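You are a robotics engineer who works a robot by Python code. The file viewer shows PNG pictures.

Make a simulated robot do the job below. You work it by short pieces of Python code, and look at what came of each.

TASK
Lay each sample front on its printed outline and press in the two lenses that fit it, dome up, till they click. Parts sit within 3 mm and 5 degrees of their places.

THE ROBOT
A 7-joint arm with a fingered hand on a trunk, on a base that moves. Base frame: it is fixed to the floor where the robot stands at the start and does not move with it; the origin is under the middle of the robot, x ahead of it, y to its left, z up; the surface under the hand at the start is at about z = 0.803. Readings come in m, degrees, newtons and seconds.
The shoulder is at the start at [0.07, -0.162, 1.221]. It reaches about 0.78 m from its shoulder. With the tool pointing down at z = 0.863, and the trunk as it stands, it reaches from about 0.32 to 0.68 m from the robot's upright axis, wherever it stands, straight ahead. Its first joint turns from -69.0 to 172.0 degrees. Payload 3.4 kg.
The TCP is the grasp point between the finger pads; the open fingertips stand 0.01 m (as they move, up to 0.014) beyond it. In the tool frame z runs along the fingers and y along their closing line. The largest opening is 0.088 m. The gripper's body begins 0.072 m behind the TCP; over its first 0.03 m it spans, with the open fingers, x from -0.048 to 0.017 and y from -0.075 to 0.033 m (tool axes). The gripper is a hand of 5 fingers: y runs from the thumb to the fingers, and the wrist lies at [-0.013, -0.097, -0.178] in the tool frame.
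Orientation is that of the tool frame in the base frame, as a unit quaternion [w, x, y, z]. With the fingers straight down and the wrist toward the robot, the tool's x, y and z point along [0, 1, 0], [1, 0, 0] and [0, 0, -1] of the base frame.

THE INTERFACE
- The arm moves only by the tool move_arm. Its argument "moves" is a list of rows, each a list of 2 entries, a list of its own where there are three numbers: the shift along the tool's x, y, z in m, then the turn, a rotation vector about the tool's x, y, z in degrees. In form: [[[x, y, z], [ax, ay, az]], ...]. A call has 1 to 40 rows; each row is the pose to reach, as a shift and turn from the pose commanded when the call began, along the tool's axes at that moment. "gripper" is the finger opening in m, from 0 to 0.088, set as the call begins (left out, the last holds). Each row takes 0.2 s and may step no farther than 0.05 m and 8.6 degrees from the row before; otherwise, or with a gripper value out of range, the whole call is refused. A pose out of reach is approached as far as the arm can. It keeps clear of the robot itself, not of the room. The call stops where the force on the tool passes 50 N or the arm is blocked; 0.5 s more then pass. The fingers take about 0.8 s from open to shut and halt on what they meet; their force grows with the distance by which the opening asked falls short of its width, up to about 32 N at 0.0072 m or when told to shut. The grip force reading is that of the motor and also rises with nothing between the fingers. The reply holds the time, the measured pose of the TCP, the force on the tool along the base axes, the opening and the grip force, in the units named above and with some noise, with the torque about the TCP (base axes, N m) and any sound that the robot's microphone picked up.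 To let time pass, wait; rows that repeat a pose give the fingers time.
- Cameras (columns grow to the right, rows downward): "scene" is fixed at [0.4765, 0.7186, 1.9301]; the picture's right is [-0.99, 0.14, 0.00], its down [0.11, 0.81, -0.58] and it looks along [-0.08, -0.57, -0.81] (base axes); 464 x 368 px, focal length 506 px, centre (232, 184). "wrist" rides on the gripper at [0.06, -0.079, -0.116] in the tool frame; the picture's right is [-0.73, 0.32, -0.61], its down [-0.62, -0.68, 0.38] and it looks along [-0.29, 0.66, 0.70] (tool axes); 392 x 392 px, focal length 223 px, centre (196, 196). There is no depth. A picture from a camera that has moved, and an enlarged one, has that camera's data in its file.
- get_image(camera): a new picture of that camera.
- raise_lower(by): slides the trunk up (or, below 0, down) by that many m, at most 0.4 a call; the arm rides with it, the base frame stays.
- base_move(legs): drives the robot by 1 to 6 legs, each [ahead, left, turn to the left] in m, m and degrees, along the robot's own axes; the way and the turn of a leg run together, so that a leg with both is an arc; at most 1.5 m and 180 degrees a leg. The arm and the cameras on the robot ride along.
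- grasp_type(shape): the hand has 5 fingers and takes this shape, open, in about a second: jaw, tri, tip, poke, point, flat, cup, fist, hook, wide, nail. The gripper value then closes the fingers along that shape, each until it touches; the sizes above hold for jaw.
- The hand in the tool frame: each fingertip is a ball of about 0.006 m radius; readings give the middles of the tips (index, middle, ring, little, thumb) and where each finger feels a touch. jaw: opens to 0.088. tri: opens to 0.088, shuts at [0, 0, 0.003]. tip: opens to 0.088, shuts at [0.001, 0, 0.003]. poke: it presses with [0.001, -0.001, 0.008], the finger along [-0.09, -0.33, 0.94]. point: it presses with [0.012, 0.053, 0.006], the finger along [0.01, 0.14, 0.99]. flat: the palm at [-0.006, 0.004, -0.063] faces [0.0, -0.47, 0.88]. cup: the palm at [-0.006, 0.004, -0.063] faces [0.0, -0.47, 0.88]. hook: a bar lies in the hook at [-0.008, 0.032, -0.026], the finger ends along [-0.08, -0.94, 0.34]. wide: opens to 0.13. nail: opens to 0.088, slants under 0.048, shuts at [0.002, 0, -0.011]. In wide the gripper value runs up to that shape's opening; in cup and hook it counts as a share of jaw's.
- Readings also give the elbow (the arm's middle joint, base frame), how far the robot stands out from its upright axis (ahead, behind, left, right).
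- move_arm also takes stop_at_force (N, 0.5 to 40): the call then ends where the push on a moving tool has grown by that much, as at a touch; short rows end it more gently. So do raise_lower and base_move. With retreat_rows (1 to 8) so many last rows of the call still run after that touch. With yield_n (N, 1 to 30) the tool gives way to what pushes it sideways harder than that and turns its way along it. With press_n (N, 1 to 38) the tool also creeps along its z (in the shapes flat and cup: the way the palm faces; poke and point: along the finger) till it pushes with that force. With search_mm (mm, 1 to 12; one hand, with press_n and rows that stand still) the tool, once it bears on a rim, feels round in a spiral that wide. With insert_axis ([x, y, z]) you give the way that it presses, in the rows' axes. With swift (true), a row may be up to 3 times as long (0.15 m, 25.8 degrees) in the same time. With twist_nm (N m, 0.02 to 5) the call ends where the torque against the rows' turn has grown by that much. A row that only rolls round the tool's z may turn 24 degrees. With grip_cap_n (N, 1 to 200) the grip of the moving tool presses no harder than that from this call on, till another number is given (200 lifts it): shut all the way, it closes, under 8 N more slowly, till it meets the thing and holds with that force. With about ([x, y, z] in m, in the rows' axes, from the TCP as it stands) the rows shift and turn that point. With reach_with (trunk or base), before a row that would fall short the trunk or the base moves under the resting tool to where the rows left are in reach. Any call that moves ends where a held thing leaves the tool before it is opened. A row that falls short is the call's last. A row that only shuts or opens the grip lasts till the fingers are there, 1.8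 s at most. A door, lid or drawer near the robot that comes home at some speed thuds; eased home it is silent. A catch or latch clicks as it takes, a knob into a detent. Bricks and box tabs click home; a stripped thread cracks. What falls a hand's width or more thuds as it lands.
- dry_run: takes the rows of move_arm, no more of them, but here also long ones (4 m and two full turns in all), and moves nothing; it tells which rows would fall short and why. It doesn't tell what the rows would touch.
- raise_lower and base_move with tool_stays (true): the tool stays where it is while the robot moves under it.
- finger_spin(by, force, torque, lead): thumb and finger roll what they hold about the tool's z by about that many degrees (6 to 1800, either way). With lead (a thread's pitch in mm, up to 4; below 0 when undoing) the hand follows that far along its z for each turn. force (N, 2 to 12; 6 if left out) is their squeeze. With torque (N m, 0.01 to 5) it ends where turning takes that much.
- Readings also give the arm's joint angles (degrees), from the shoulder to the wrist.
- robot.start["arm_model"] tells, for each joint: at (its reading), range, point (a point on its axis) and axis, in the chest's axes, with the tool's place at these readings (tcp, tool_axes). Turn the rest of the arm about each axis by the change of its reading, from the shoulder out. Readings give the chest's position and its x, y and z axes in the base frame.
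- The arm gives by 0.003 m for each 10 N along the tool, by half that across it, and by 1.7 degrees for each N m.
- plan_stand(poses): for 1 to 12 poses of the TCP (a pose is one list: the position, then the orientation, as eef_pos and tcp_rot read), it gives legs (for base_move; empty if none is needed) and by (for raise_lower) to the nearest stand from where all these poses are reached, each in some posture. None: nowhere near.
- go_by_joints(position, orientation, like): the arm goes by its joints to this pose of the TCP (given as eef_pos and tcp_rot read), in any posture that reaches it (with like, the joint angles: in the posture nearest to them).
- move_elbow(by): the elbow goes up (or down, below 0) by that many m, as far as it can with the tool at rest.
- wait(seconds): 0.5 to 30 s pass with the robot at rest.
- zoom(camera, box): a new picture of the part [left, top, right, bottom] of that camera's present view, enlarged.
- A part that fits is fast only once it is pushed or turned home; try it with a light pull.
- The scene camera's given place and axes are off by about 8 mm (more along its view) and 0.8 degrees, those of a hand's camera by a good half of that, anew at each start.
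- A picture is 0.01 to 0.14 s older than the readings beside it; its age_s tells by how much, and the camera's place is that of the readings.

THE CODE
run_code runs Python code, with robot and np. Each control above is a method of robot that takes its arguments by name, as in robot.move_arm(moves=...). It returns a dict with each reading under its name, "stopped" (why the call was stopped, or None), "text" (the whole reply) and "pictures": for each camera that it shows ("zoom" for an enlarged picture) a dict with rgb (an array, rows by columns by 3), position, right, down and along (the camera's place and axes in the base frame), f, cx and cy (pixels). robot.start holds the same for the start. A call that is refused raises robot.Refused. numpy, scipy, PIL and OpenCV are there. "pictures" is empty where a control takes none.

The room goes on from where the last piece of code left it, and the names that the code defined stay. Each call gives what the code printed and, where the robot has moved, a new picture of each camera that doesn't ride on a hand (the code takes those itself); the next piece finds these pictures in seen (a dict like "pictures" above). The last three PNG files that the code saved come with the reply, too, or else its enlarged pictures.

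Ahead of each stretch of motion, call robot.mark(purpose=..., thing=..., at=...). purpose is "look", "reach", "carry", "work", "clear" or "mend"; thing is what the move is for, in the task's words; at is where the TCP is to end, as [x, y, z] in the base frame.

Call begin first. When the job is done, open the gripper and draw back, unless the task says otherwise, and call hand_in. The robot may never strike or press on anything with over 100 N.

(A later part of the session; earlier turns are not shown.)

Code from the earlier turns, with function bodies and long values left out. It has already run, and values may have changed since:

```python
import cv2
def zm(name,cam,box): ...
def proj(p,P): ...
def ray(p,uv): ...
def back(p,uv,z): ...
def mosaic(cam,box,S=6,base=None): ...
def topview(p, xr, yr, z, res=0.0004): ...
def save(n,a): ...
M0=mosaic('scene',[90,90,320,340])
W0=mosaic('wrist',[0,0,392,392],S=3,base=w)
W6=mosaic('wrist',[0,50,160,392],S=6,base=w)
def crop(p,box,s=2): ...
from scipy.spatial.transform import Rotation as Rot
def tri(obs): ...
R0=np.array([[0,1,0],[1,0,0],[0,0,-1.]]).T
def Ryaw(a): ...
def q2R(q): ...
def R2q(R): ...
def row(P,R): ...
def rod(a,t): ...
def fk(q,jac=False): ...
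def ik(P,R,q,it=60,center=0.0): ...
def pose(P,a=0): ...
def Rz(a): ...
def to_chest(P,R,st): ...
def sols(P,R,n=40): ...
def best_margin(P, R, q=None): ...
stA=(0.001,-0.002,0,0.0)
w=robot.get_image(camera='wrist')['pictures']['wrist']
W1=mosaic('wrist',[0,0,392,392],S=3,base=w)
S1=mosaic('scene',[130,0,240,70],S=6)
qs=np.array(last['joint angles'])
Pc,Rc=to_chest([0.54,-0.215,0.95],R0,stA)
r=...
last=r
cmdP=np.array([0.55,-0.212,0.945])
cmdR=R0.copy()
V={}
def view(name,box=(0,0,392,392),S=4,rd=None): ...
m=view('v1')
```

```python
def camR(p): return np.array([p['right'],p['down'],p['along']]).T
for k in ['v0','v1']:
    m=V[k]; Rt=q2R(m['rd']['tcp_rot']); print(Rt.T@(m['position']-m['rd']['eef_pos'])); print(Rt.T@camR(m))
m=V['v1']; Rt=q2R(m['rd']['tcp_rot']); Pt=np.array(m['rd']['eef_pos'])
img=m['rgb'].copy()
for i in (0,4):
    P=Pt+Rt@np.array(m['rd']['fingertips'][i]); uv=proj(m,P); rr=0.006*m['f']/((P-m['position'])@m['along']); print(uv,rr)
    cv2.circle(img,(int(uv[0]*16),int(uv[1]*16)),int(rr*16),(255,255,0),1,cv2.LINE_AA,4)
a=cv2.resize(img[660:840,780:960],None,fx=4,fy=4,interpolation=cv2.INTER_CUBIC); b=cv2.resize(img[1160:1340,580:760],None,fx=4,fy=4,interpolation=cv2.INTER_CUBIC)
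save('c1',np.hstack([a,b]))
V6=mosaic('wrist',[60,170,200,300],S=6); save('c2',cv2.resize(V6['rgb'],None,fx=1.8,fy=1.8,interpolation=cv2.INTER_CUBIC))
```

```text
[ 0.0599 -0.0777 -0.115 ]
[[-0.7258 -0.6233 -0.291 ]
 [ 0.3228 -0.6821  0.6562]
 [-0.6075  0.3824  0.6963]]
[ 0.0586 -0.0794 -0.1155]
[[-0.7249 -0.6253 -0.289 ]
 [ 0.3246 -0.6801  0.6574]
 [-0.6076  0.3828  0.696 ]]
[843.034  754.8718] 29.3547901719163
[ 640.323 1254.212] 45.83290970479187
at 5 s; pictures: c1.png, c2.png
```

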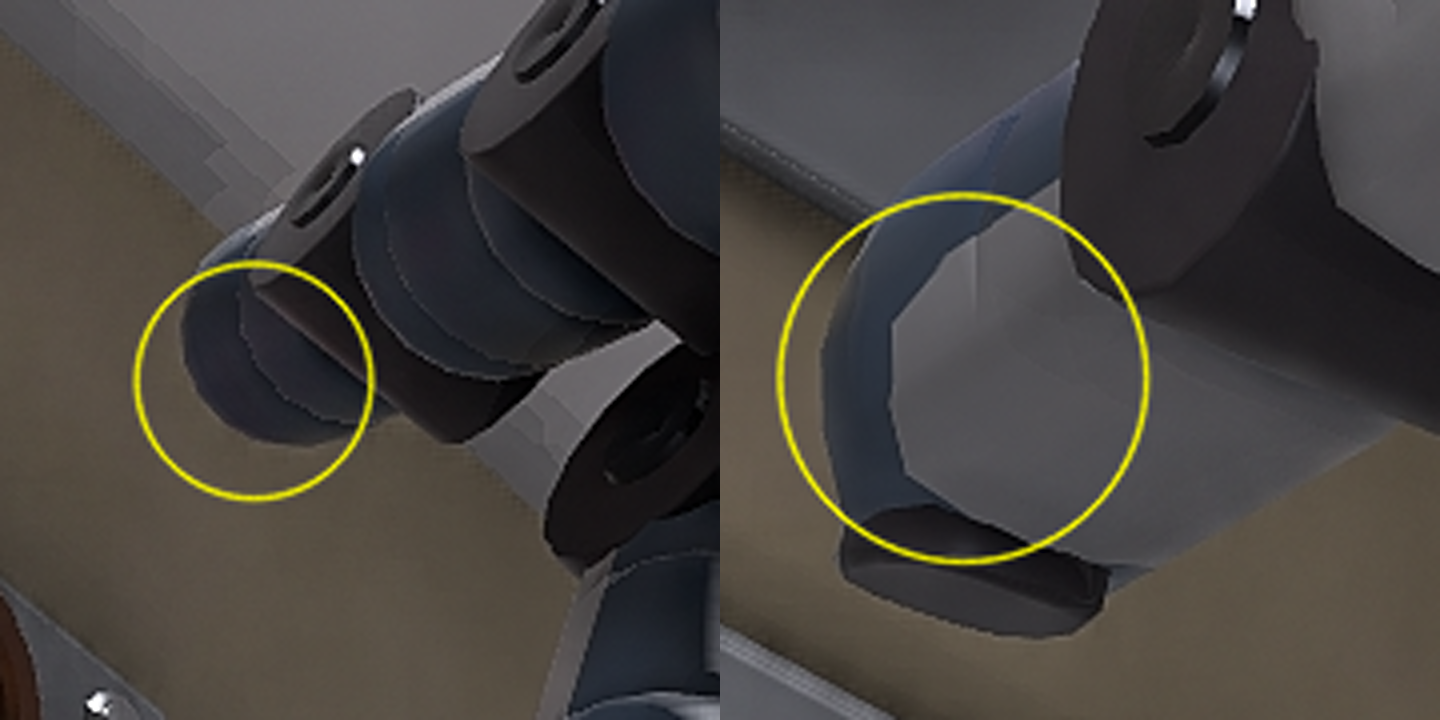

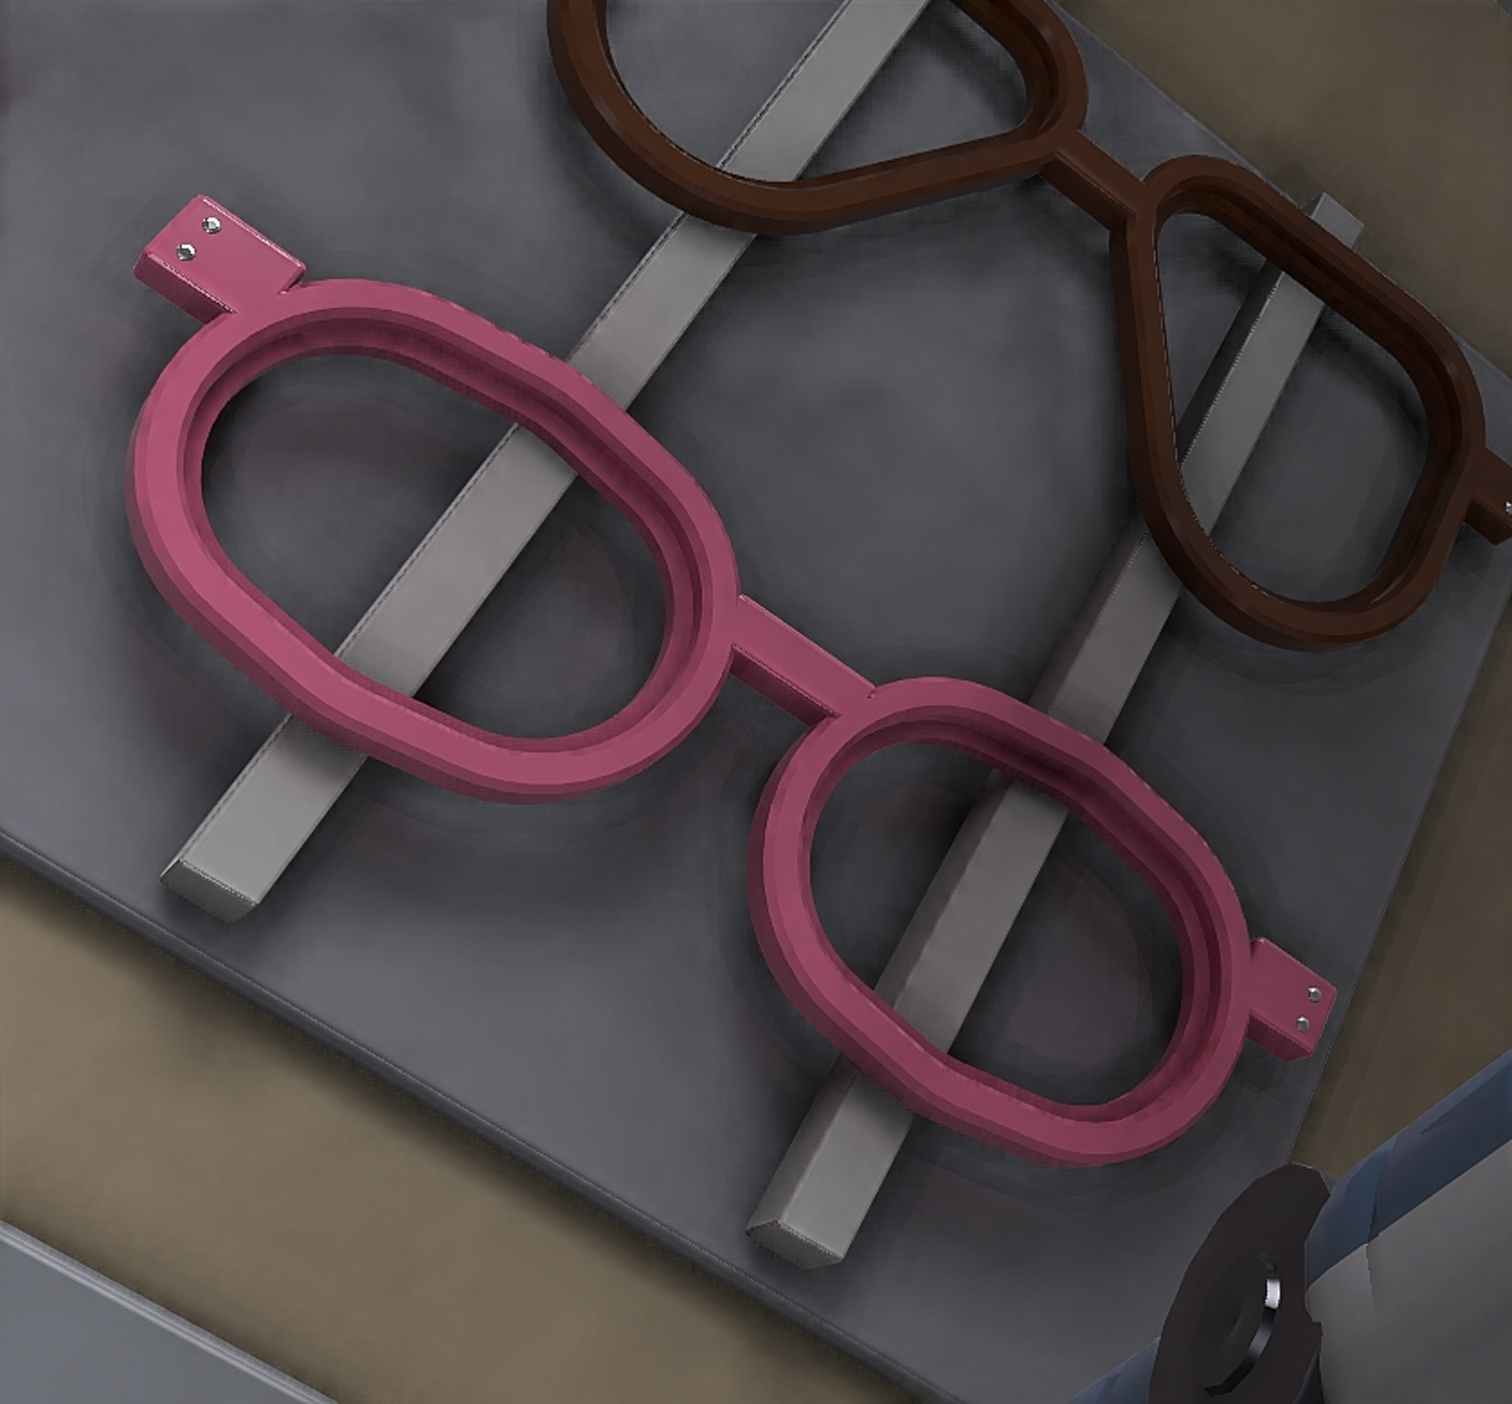

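```python
print(W0['position'],W1['position']); print(camR(W0)); print(camR(W1))
r=robot.get_image(camera='wrist'); print(r['text'],r['taken']); print(r['pictures']['wrist']['position'],camR(r['pictures']['wrist']))
print(robot.start['eef_pos'],robot.start['tcp_rot'],last['eef_pos'],last['tcp_rot'])
print(V6['position'],camR(V6))
for rd in [robot.start,last]:
    p,Rr,pt=fk(np.array(rd['joint angles'])); C=np.array(rd['chest axes']).T
    print(C@p+rd['chest position'],rd['eef_pos'],Rot.from_matrix(C@Rr@q2R(rd['tcp_rot']).T).as_rotvec(degrees=True))
r=robot.dry_run(moves=[[[0,0,0],[0,0,0]]]); print(r)if 0 else print(r['text'],list(r.keys()))
```

```text
[ 0.3779 -0.2448  1.202 ] [ 0.378  -0.2451  1.2022]
[[ 0.3219 -0.6816  0.6572]
 [-0.7267 -0.6228 -0.29  ]
 [ 0.6069 -0.3842 -0.6958]]
[[ 0.3221 -0.6818  0.6569]
 [-0.7272 -0.6224 -0.2894]
 [ 0.6061 -0.3845 -0.6963]]
taken 
[ 0.4713 -0.154   1.0608] [[ 0.3222 -0.6847  0.6538]
 [-0.7284 -0.6204 -0.2907]
 [ 0.6046 -0.3826 -0.6987]]
[0.4558, -0.3045, 1.087] [0.0, 0.707, 0.707, 0.001] [0.55, -0.2127, 0.9449] [-0.002, 0.709, 0.705, 0.0]
[ 0.4713 -0.154   1.0608] [[ 0.3222 -0.6847  0.6538]
 [-0.7284 -0.6204 -0.2907]
 [ 0.6046 -0.3826 -0.6987]]
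[ 0.4564 -0.3015  1.0867] [0.4558, -0.3045, 1.087] [-0.1499  0.0729  0.0031]
[ 0.5504 -0.2102  0.9446] [0.55, -0.2127, 0.9449] [-0.0974 -0.067   0.0506]
every row is in reach
fingertips at the last pose, as now bent (base frame): [[0.598, -0.211, 0.943], [0.547, -0.22, 0.985], [0.544, -0.233, 0.991], [0.543, -0.243, 0.997], [0.5, -0.212, 0.944]] ['stopped', 'text', 'every row is in reach', 'fingertips at the last pose, as now bent (base frame)', 'pictures']
at 5 s; pictures: scene
```

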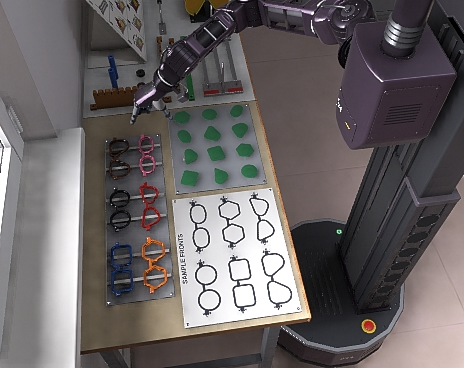

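```python
from scipy.optimize import least_squares
V['s0']=M0
def patches(items,R=20,s=5,cols=8):
    ims=[]
    for (nm,v,uv) in items:
        a=cv2.getRectSubPix(V[v]['rgb'],(2*R,2*R),(uv[0]-0.5,uv[1]-0.5)); a=cv2.resize(a,None,fx=s,fy=s,interpolation=cv2.INTER_CUBIC)
        c=R*s; cv2.line(a,(c-4,c),(c+4,c),(0,255,255),1); cv2.line(a,(c,c-4),(c,c+4),(0,255,255),1)
        cv2.putText(a,nm+' '+v,(2,12),0,0.45,(255,255,0),1); ims.append(a)
    while len(ims)%cols: ims.append(ims[0]*0)
    return np.vstack([np.hstack(ims[i:i+cols]) for i in range(0,len(ims),cols)])
obs={
'pinkL':{'v0':(277,617),'v1':(314,769),'s0':(328,508)},
'pinkR':{'v0':(711,932),'v1':(724,1051),'s0':(313,272)},
'brownL':{'v0':(464,476),'v1':(474,602),'s0':(153,529)},
'brownR':{'v0':(833,768),'v1':(799,866),'s0':(149,289)},
'redR':{'v0':(183,551),'v1':(219,702),'s0':(331,557)},
'blackR':{'v0':(371,401),'v1':(383,527),'s0':(155,591)},
'scrFR':{'v0':(862,756),'v1':(805,840),'s0':(104,302)},
'scrNR':{'v0':(629,1072),'s0':(408,270)},
'scrL':{'v0':(790,1337),'v1':(822,1476),'s0':(476,138)},
}
save('c1',patches([(n,v,uv) for n,o in obs.items() for v,uv in o.items()],R=16,s=6,cols=7))
```

```text
at 5 s; pictures: c1.png
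```

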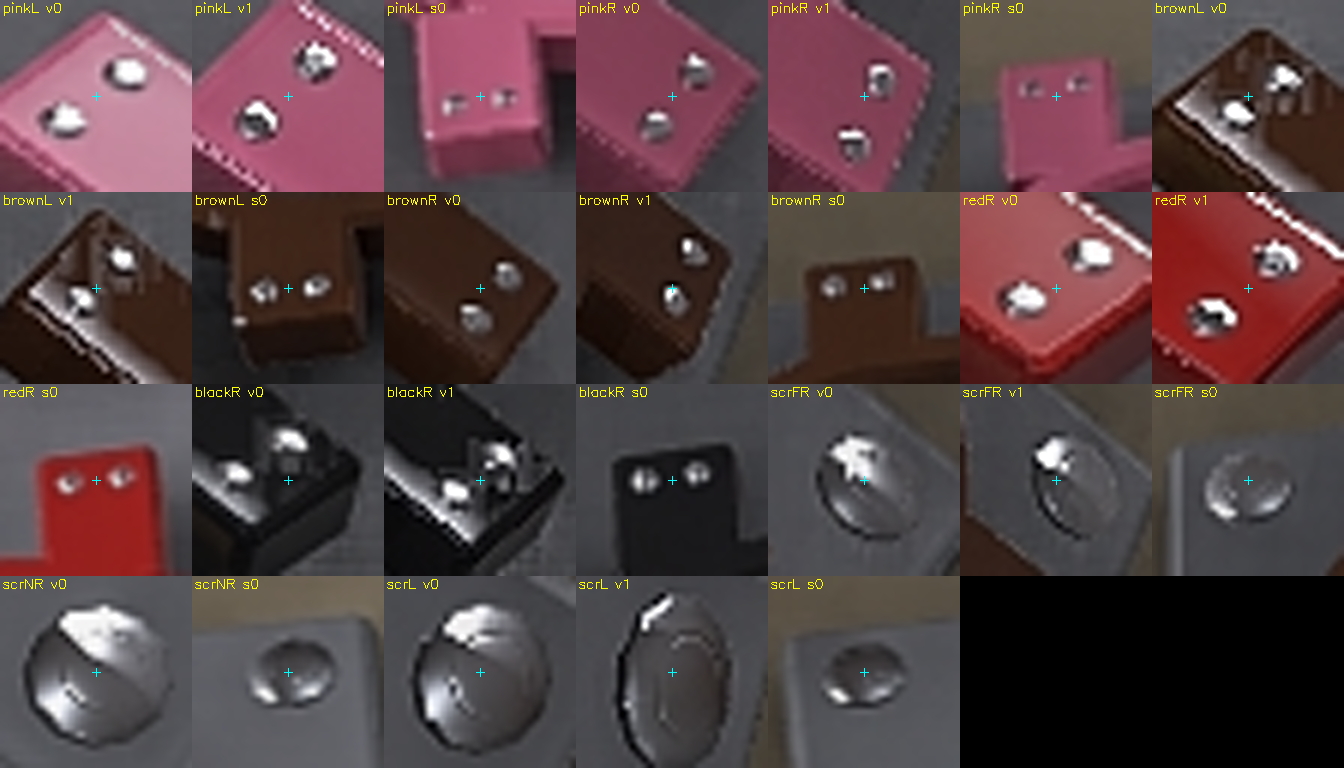

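```python
adj={'pinkL':{'v1':(-0.3,-0.8),'s0':(-0.2,0.8)},'pinkR':{'v0':(0.7,0.2),'v1':(0.3,2.7),'s0':(-0.3,-1.7)},'brownL':{'v0':(2,0.3),'v1':(0.8,-1),'s0':(0.3,0.2)},'brownR':{'v0':(1.8,1.3),'v1':(2,-2.2),'s0':(-1.2,-0.7)},'redR':{'v0':(0,-1.8),'v1':(-0.7,0.2)},'blackR':{'v0':(-4.3,-2.5),'v1':(-0.3,-0.3),'s0':(-0.3,-0.7)},'scrFR':{'v0':(0.7,0.8),'v1':(3,1),'s0':(0,1)},'scrNR':{'v0':(0,0.5),'s0':(0.5,0.3)},'scrL':{'v0':(0.3,1),'v1':(0,1.8),'s0':(0,0.3)}}
for n,o in adj.items():
    for v,d in o.items(): obs[n][v]=tuple(np.array(obs[n][v])+d)
def corr(p,d):
    q=dict(p); C=camR(p); U,_,Vt=np.linalg.svd(C); C=U@Vt
    q['position']=p['position']+C@d[:3]; C2=C@Rot.from_rotvec(d[3:6]).as_matrix()
    q['right'],q['down'],q['along']=C2.T; return q
MP=np.array([0.0596,-0.0788,-0.1156]); MR=Rot.from_matrix(np.array([[-0.7254,-0.6243,-0.29],[0.3237,-0.6811,0.6568],[-0.6075,0.3826,0.6962]])).as_matrix()
def tool_of(p):
    U,_,Vt=np.linalg.svd(camR(p)); R=U@Vt@MR.T; return p['position']-R@MP,R
tipobs=[('v1',0,(780+306/4,660+325/4),1.0),('v1',4,(580+(1012-720)/4,1160+385/4),3.0)]
def bundle(obs,tipobs,sig_p=0.0002,sig_r=0.03,extra=None):
    names=list(obs); wv=sorted({v for o in obs.values() for v in o if v[0]!='s'}|{t[0] for t in tipobs})
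    X0=np.array([tri([(V[v],np.array(uv,float)) for v,uv in obs[n].items()])[0] for n in names])
    def cams(x):
        c={v:corr(V[v],x[:6]) for v in V if v[0]=='s'}
        for i,v in enumerate(wv): c[v]=corr(V[v],x[6:12]+x[12+6*i:18+6*i])
        return c
    n0=12+6*len(wv)
    def res(x):
        c=cams(x); X=x[n0:].reshape(-1,3); r=[]
        for n,P in zip(names,X):
            for v,uv in obs[n].items(): r+=list((proj(c[v],P)-uv)/0.7)
        for v,i,uv,s in tipobs:
            Pt,Rt=tool_of(V[v]); r+=list((proj(corr(V[v],x[6:12]),Pt+Rt@np.array(V[v]['rd']['fingertips'][i]))-uv)/(s+1))
        r+=list(x[:3]/[0.006,0.006,0.012])+list(x[3:6]/np.radians(0.6))+list(x[6:9]/0.003)+list(x[9:12]/np.radians(0.4))
        for i in range(len(wv)): r+=list(x[12+6*i:15+6*i]/sig_p)+list(x[15+6*i:18+6*i]/np.radians(sig_r))
        if extra: r+=list(extra(dict(zip(names,X))))
        return np.array(r)
    s=least_squares(res,np.r_[np.zeros(n0),X0.ravel()],x_scale=1e-3)
    x=s.x; c=cams(x); X=dict(zip(names,x[n0:].reshape(-1,3)))
    sd=np.sqrt(np.diag(np.linalg.inv(s.jac.T@s.jac)))
    print('cost',2*s.cost,'dof',len(s.fun)-len(x))
    print('scene',x[:3]*1e3,np.degrees(x[3:6]),'\nwrist',x[6:9]*1e3,np.degrees(x[9:12]),'sd',sd[6:9]*1e3,np.degrees(sd[9:12]))
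    for i,v in enumerate(wv): print(v,x[12+6*i:15+6*i]*1e3,np.degrees(x[15+6*i:18+6*i]))
    for j,n in enumerate(names): print(n,X[n],np.round(sd[n0+3*j:n0+3*j+3]*1e3,1),{v:tuple(np.round(proj(c[v],X[n])-uv,1).tolist()) for v,uv in obs[n].items()})
    return x[:6],x[6:12],X,c
def lvl(X):
    z=np.array([X[n][2] for n in ['pinkL','pinkR','brownL','brownR','redR','blackR']]); z2=np.array([X[n][2] for n in ['scrFR','scrNR','scrL']])
    return np.r_[(z-z.mean())/0.0002,(z2-z2.mean())/0.0003]
dS,dW,X,C=bundle(obs,tipobs,extra=lvl)
```

```text
cost 14.115965830401649 dof 38
scene [-0.5443 -7.4666 20.1117] [-0.0708  0.4985  0.1363] 
wrist [-2.09    2.0647  4.2355] [-0.3875  0.084   0.0018] sd [0.4579 0.5985 0.9937] [0.1563 0.1166 0.1584]
v0 [0.0564 0.0357 0.0068] [ 0.0015  0.007  -0.0138]
v1 [-0.0636 -0.0422 -0.009 ] [-0.0024 -0.0056  0.0144]
pinkL [ 0.5863 -0.1319  0.8208] [0.8 0.7 1.1] {'v0': (-0.0, 0.3), 'v1': (-0.0, -0.2), 's0': (-0.1, -0.1)}
pinkR [ 0.5873 -0.2741  0.8208] [0.9 0.7 1.1] {'v0': (0.1, 0.2), 'v1': (-0.1, -0.1), 's0': (-0.1, 0.2)}
brownL [ 0.6639 -0.1314  0.8207] [1.  0.7 1.1] {'v0': (-0.3, -0.0), 'v1': (0.2, -0.0), 's0': (-0.1, -0.2)}
brownR [ 0.665  -0.2736  0.8208] [1.1 0.7 1.1] {'v0': (0.1, 0.0), 'v1': (-0.2, 0.2), 's0': (-0.2, 0.2)}
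redR [ 0.586  -0.105   0.8208] [0.9 0.7 1.1] {'v0': (-0.1, 0.2), 'v1': (0.0, -0.2), 's0': (-0.0, -0.1)}
blackR [ 0.6635 -0.0977  0.8207] [1.  0.7 1.1] {'v0': (-0.0, -0.4), 'v1': (0.1, 0.2), 's0': (0.1, -0.2)}
scrFR [ 0.6881 -0.2798  0.8065] [1.1 0.7 1.1] {'v0': (0.1, 0.2), 'v1': (-0.0, -0.1), 's0': (0.0, 0.3)}
scrNR [ 0.5428 -0.2808  0.8064] [0.9 0.7 1.1] {'v0': (0.1, -0.2), 's0': (0.4, -0.1)}
scrL [ 0.5046 -0.3628  0.8065] [1.  0.8 1.1] {'v0': (0.3, -0.2), 'v1': (-0.2, 0.2), 's0': (0.0, 0.1)}
at 5 s; pictures: none, as the robot has not moved
```

```python
def grid(img,xr,yr,res,step=0.01):
    img=img.copy()
    for x in np.arange(np.ceil(xr[0]/step)*step,xr[1],step):
        r=int(round((xr[1]-x)/res)); img[max(r,0):r+1,::6]=(255,255,0); cv2.putText(img,'%.3f'%x,(2,r-2),0,0.4,(255,255,0),1)
    for y in np.arange(np.ceil(yr[0]/step)*step,yr[1],step):
        c=int(round((yr[1]-y)/res)); img[::6,max(c,0):c+1]=(255,255,0); cv2.putText(img,'%.3f'%y,(c+2,12),0,0.4,(255,255,0),1)
    return img
def tv(p,xr,yr,z,res,step=0.01): return grid(topview(p,xr,yr,z,res),xr,yr,res,step)
V6['rd']=V['v1']['rd']
save('c1',tv(corr(V6,dW),[0.545,0.615],[-0.285,-0.12],0.8203,0.00011))
save('c2',tv(C['s0'],[0.54,0.70],[-0.29,0.23],0.8203,0.0003,0.02))
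save('c3',tv(C['s0'],[0.25,0.52],[-0.06,0.31],0.806,0.00025,0.02))
```

```text
at 5 s; pictures: c1.png, c2.png, c3.png
```

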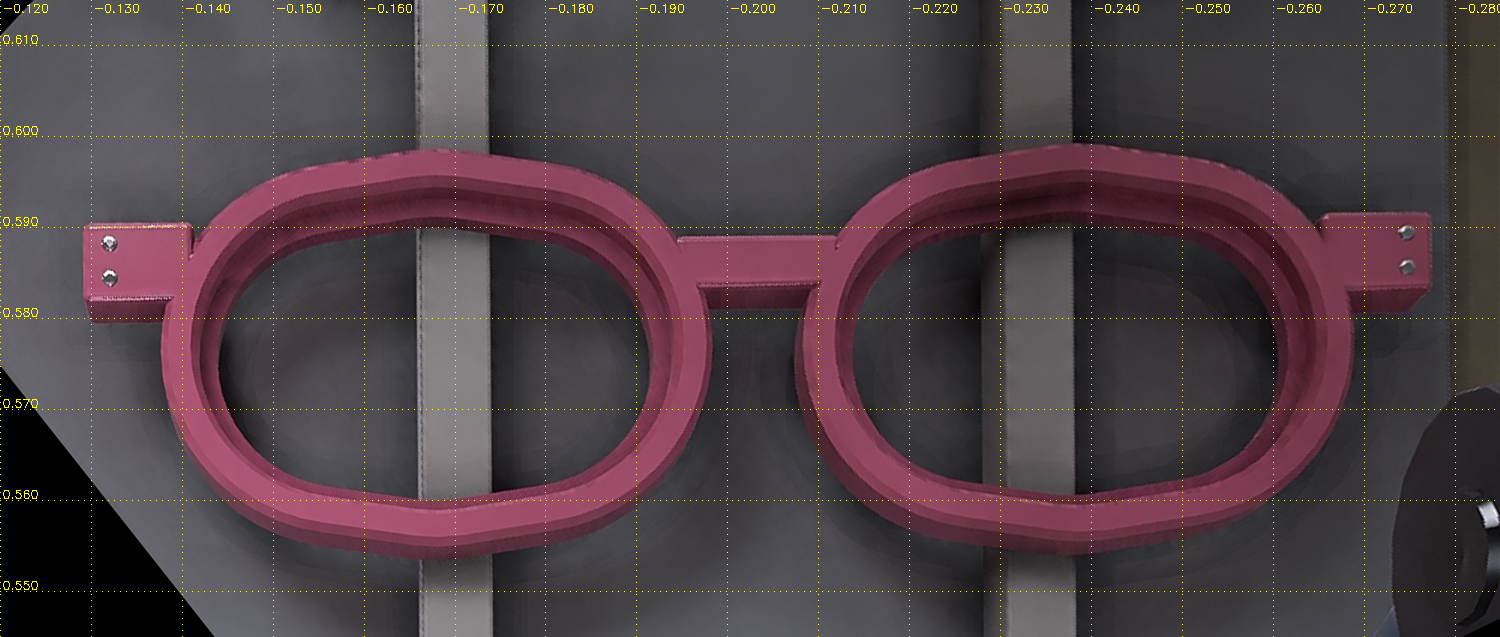

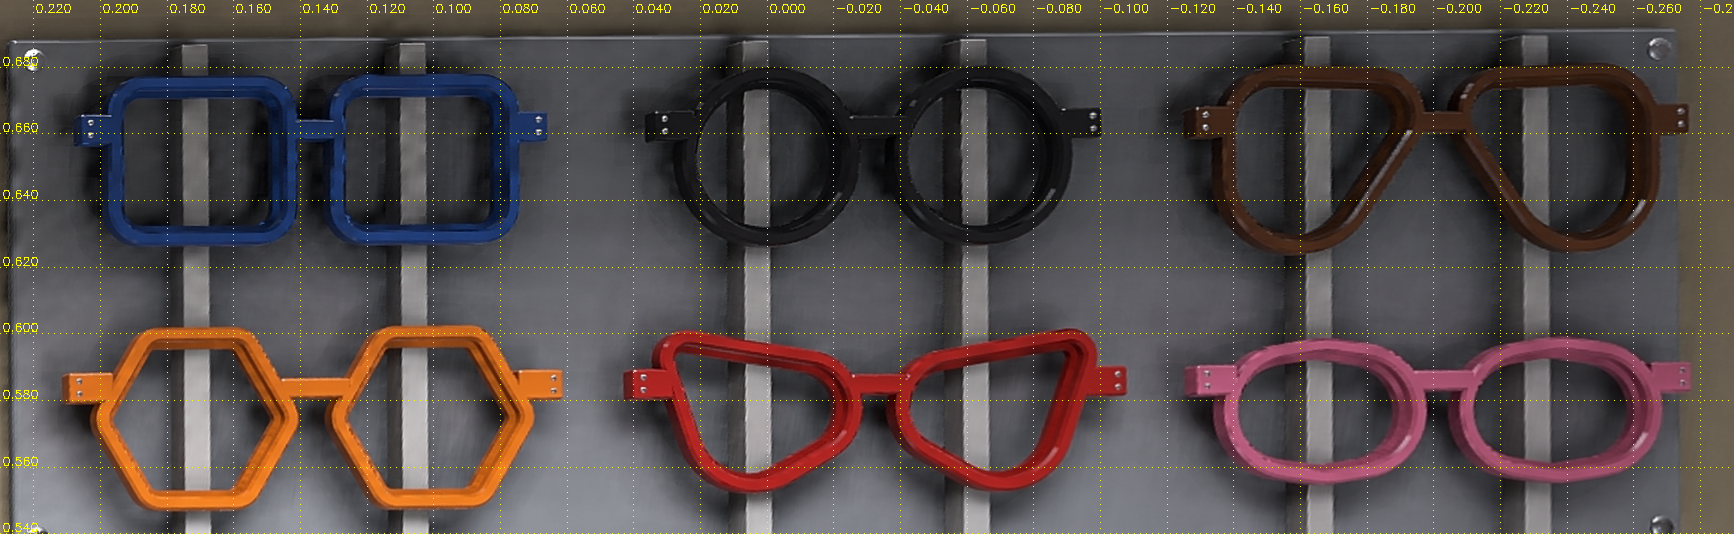

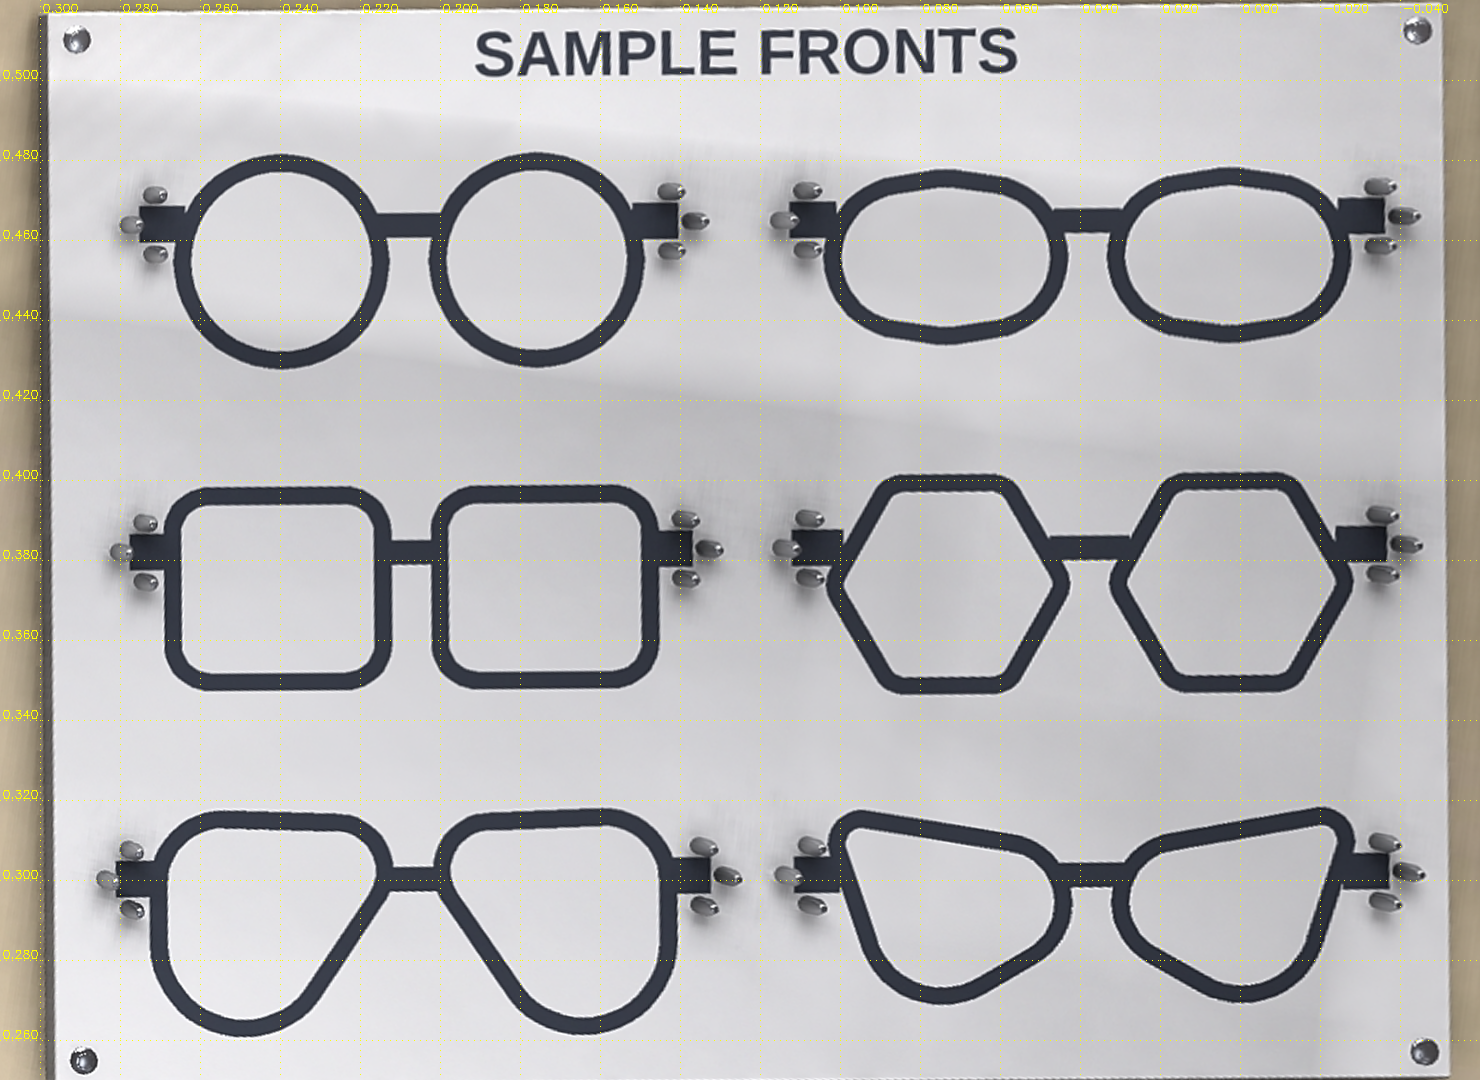

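```python
from scipy import ndimage as ndi
OUT0=dict(round=(0.464,0.208),oval=(0.4655,0.0385),square=(0.382,0.2075),hex=(0.383,0.0378),avi=(0.3005,0.2065),cat=(0.3015,0.037))
def local(p,c,yaw,z,u=(-0.05,0.03),v=(-0.085,0.085),res=0.0001):
    us=np.arange(u[1],u[0],-res); vs=np.arange(v[1],v[0],-res); U,W=np.meshgrid(us,vs,indexing='ij')
    ca,sa=np.cos(np.radians(yaw)),np.sin(np.radians(yaw))
    Pw=np.stack([c[0]+ca*U-sa*W,c[1]+sa*U+ca*W,np.full_like(U,z)],-1)
    uv=proj(p,Pw).astype(np.float32)-0.5
    return cv2.remap(p['rgb'],uv[...,0],uv[...,1],cv2.INTER_CUBIC),U,W
OUT={};SH={};ims=[]
for k,c in OUT0.items():
    c=np.array(c);yaw=0.4
    for it in range(3):
        im,U,W=local(C['s0'],c,yaw,0.806)
        g=im.mean(2); dark=g<125
        lab,n=ndi.label(~dark); H=[]
        for s in (1,-1):
            l=lab[np.argmin(abs(U[:,0]+0.009)),np.argmin(abs(W[0]-s*0.035))]; H.append(ndi.binary_fill_holes(lab==l))
        cen=np.array([[U[h].mean(),W[h].mean()] for h in H])
        b=dark&(abs(W)<0.003)&(abs(U)<0.008); ub=U[b].mean()
        d=cen[0]-cen[1]; dy=np.degrees(np.arctan2(-d[0],d[1]))
        c=c+Rz(yaw)[:2,:2]@np.array([ub,cen[:,1].mean()]); yaw+=dy
    OUT[k]=(c,yaw)
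    lab2,n=ndi.label(dark); body=lab2==lab2[np.argmin(abs(U[:,0])),np.argmin(abs(W[0]))]
    full=ndi.binary_fill_holes(body); D=ndi.distance_transform_edt(~full)*0.0001
    j=np.argmin(abs(W[0])); col=D[:,j]; 
    cs={}
    for rr in (0.006,0.0065):
        idx=np.where(col<rr)[0]; cs[rr]=(round(U[idx[0],0],4),round(U[idx[-1],0],4))
    SH[k]=dict(H=H,cen=cen,full=full,U=U,W=W,cs=cs)
    print(k,c,round(yaw,2),'holes',cen.ravel(),'area',[round(h.sum()*0.01) for h in H],'tips',cs,'size',[ (round(np.ptp(U[h])*1e3,1),round(np.ptp(W[h])*1e3,1)) for h in H])
```

```text
round [0.4638 0.2079] 0.37 holes [-0.0089  0.0319 -0.0089 -0.0319] area [1595, 1594] tips {0.006: (np.float64(0.0089), np.float64(-0.0169)), 0.0065: (np.float64(0.0094), np.float64(-0.0187))} size [(np.float64(44.8), np.float64(45.2)), (np.float64(44.9), np.float64(45.2))]
oval [0.465  0.0383] 0.41 holes [-0.0089  0.0354 -0.0089 -0.0354] area [1485, 1483] tips {0.006: (np.float64(0.0089), np.float64(-0.0162)), 0.0065: (np.float64(0.0094), np.float64(-0.0179))} size [(np.float64(34.9), np.float64(52.1)), (np.float64(35.0), np.float64(52.2))]
square [0.382  0.2073] 0.37 holes [-0.0089  0.0334 -0.009  -0.0334] area [1985, 1984] tips {0.006: (np.float64(0.0111), np.float64(-0.0287)), 0.0065: (np.float64(0.0123), np.float64(-0.03))} size [(np.float64(42.1), np.float64(48.2)), (np.float64(42.1), np.float64(48.2))]
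hex [0.3832 0.0377] 0.37 holes [-0.0089  0.0354 -0.0089 -0.0354] area [1842, 1840] tips {0.006: (np.float64(0.009), np.float64(-0.0142)), 0.0065: (np.float64(0.0095), np.float64(-0.0153))} size [(np.float64(46.4), np.float64(52.2)), (np.float64(46.4), np.float64(52.1))]
avi [0.3003 0.2068] 0.38 holes [-0.0084  0.0382 -0.0084 -0.0382] area [1932, 1931] tips {0.006: (np.float64(0.0089), np.float64(-0.009)), 0.0065: (np.float64(0.0098), np.float64(-0.0095))} size [(np.float64(48.0), np.float64(52.2)), (np.float64(48.0), np.float64(52.2))]
cat [0.3014 0.0372] 0.38 holes [-0.0071  0.0358 -0.0071 -0.0358] area [1462, 1456] tips {0.006: (np.float64(0.009), np.float64(-0.0141)), 0.0065: (np.float64(0.0095), np.float64(-0.0154))} size [(np.float64(40.0), np.float64(52.1)), (np.float64(40.0), np.float64(52.1))]
at 5 s; pictures: none, as the robot has not moved
```

```python
from scipy.spatial.transform import Slerp
LOG=[]
def rows_for(wps,vmax=0.042,amax=7.5,first=0.014,lastd=0.008,blend=0.012):
    # smooth path through waypoints [(P,R)], corners rounded, eased start and end
    Ps=[cmdP]+[np.array(w[0],float) for w in wps]; Rs=[cmdR]+[w[1] for w in wps]
    rv=[Rot.from_matrix(cmdR.T@R).as_rotvec(degrees=True) for R in Rs]
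    k=vmax/amax
    Q=np.array([np.r_[P,r*k] for P,r in zip(Ps,rv)])
    L=np.r_[0,np.cumsum(np.linalg.norm(np.diff(Q,axis=0),axis=1))]
    if L[-1]<1e-6: return [row(Ps[-1],Rs[-1])]
    ds=0.0005; s=np.linspace(0,L[-1],max(int(L[-1]/ds)+1,3)); D=np.stack([np.interp(s,L,Q[:,i]) for i in range(6)],1)
    if len(wps)>1 and blend>0:
        n=min(int(3*blend/ds),len(D)-1); E=np.vstack([2*D[0]-D[n:0:-1],D,2*D[-1]-D[-2:-n-2:-1]])
        D=ndi.gaussian_filter1d(E,blend/ds,axis=0,truncate=3)[n:-n]; D[0]=Q[0]; D[-1]=Q[-1]
    dl=np.maximum(np.linalg.norm(np.diff(D[:,:3],axis=0),axis=1),np.linalg.norm(np.diff(D[:,3:],axis=0),axis=1)); l=np.r_[0,np.cumsum(dl)]
    for N in range(1,41):
        st=np.array([min(vmax,first*1.8**i,lastd*1.8**(N-1-i)) for i in range(N)])
        if st.sum()>=l[-1]: break
    t=np.cumsum(st)/st.sum()*l[-1]
    out=[]
    for ti in t:
        v=np.array([np.interp(ti,l,D[:,i]) for i in range(6)])
        out.append([list(map(float,cmdR.T@(v[:3]-cmdP))),list(map(float,v[3:]/k))])
    return out
def brief(r):
    ks=['clock','eef_pos','ft_force','finger_gap','gripper_force','joint angles']
    known={'tcp_rot','torque','shape','fingertips','elbow','trunk travel left (down, up)','robot x, y, heading','stands out','chest position','chest axes'}|set(ks)
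    print(' | '.join('%s %s'%(k.split()[0],r.get(k)) for k in ks),'| tips',r['fingertips'][0],r['fingertips'][4],'| stopped',r['stopped'])
    for l in r['text'].split('\n'):
        if l.split(':')[0] not in known and l.strip(): print('   >>',l)
def run_rows(rows,**kw):
    global cmdP,cmdR,last
    r=robot.move_arm(moves=rows,**kw); last=r
    e=rows[-1]; cmdP,cmdR=cmdP+cmdR@np.array(e[0]),cmdR@Rot.from_rotvec(e[1],degrees=True).as_matrix()
    LOG.append(({k:v for k,v in r.items() if k!='pictures'},{k:v for k,v in r['pictures'].get('wrist',{}).items() if k!='rgb'},cmdP.copy(),cmdR.copy()))
    brief(r); return r
def go(wps,check=True,pr={},**kw):
    rows=rows_for(wps,**pr)
    if check:
        d=robot.dry_run(moves=rows)
        if 'every row is in reach' not in d['text']: print(d['text']); raise RuntimeError('not in reach')
    return run_rows(rows,**kw)
def nowtool():
    p=robot.get_image(camera='wrist')['pictures']['wrist']; P,R=tool_of(p); return P,R
def report(m=None):
    P,R=tool_of(m) if m else nowtool()
    print('tool by camera - cmd (mm)',(P-cmdP)*1e3,'deg',Rot.from_matrix(R@cmdR.T).as_rotvec(degrees=True),'| reading-cmd',(np.array(last['eef_pos'])-cmdP)*1e3,Rot.from_matrix(q2R(last['tcp_rot'])@cmdR.T).as_rotvec(degrees=True))
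    return P,R
report()
go([([0.583,-0.203,0.850],Ryaw(0.4))],gripper=0.032)
report()
m=view('v2')
```

```text
tool by camera - cmd (mm) [-0.4444 -1.5982 -0.1701] deg [ 0.162   0.1471 -0.2376] | reading-cmd [ 0.  -0.7 -0.1] [ 0.1621  0.1621 -0.3242]
clock 6.4 | eef_pos [0.5832, -0.2028, 0.852] | ft_force [-0.1, 0.6, 0.2] | finger_gap 0.0298 | gripper_force 0.1 | joint [54.5, 43.9, -72.4, 85.1, 37.5, -53.3, 50.9] | tips [0.0007, 0.0207, 0.0028] [0.0002, -0.0218, 0.0018] | stopped None
   >> joints allow a turn about the tool's z of: [100.0, -80.0]
tool by camera - cmd (mm) [-1.8264  0.2083  1.7876] deg [ 0.1693  0.1001 -0.1343] | reading-cmd [0.2 0.2 2. ] [ 0.1615  0.1626 -0.2379]
at 6 s; pictures: scene, v2.png
```

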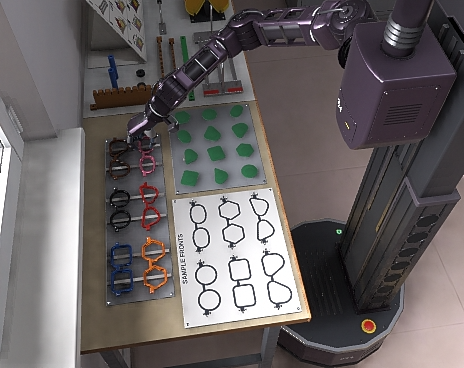

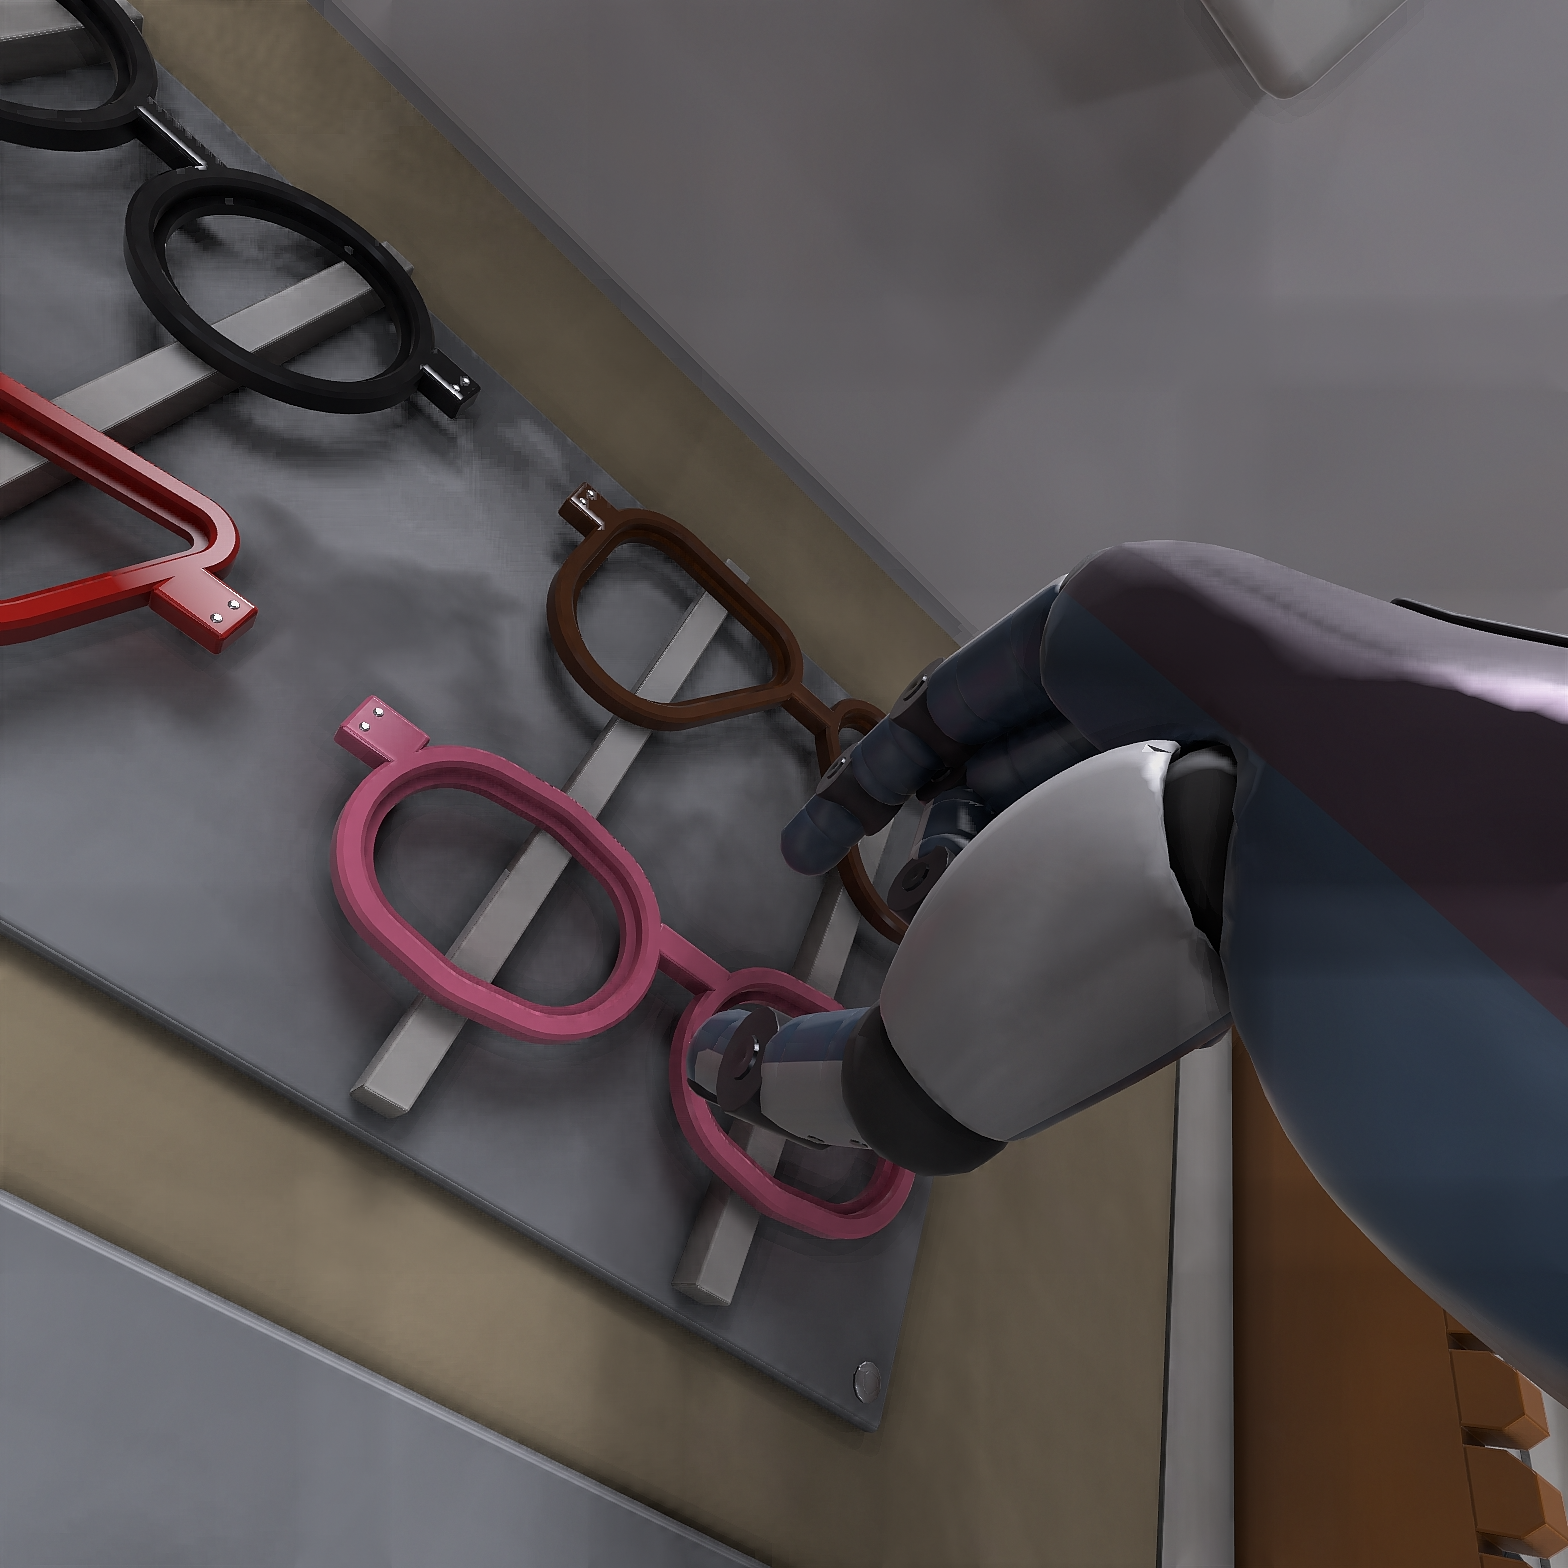

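```python
print(last['text'])
c2=corr(V['v2'],dW)
it=[(n,'v2',proj(c2,X[n])) for n in ['pinkL','brownL','redR','blackR','scrNR']]
Pt,Rt=tool_of(V['v2'])
for i in (0,4): it.append(('tip%d'%i,'v2',proj(c2,Pt+Rt@np.array(last['fingertips'][i]))))
print(it)
save('c1',patches(it,R=48,s=4,cols=4))
```

```text
clock: 6.4
eef_pos: [0.5832, -0.2028, 0.852]
tcp_rot: [-0.002, 0.706, 0.708, 0.0]
ft_force: [-0.1, 0.6, 0.2]
torque: [0.0, 0.01, 0.05]
finger_gap: 0.0298
gripper_force: 0.1
shape: tip
fingertips: [[0.0007, 0.0207, 0.0028], [-0.0075, -0.0028, -0.04], [-0.0206, -0.0058, -0.0462], [-0.0307, -0.0074, -0.0519], [0.0002, -0.0218, 0.0018]]
joint angles: [54.5, 43.9, -72.4, 85.1, 37.5, -53.3, 50.9]
elbow: [0.2696, -0.3585, 1.0876]
joints allow a turn about the tool's z of: [100.0, -80.0]
trunk travel left (down, up): [-0.707, 0.233]
robot x, y, heading: [-0.0021, -0.0023, -0.1]
stands out: [0.624, 0.261, 0.261, 0.43]
chest position: [0.0015, -0.0021, 1.2205]
chest axes: [[1.0, 0.0, -0.0008], [0.0, 1.0, 0.0018], [0.0008, -0.0018, 1.0]]
[('pinkL', 'v2', array([378.3901, 716.8057])), ('brownL', 'v2', array([591.977, 496.579])), ('redR', 'v2', array([232.6305, 608.8064])), ('blackR', 'v2', array([467.0591, 384.4405])), ('scrNR', 'v2', array([ 870.2212, 1379.7578])), ('tip0', 'v2', array([810.9577, 845.8341])), ('tip4', 'v2', array([ 730.9088, 1054.7795]))]
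at 6 s; pictures: c1.png
```

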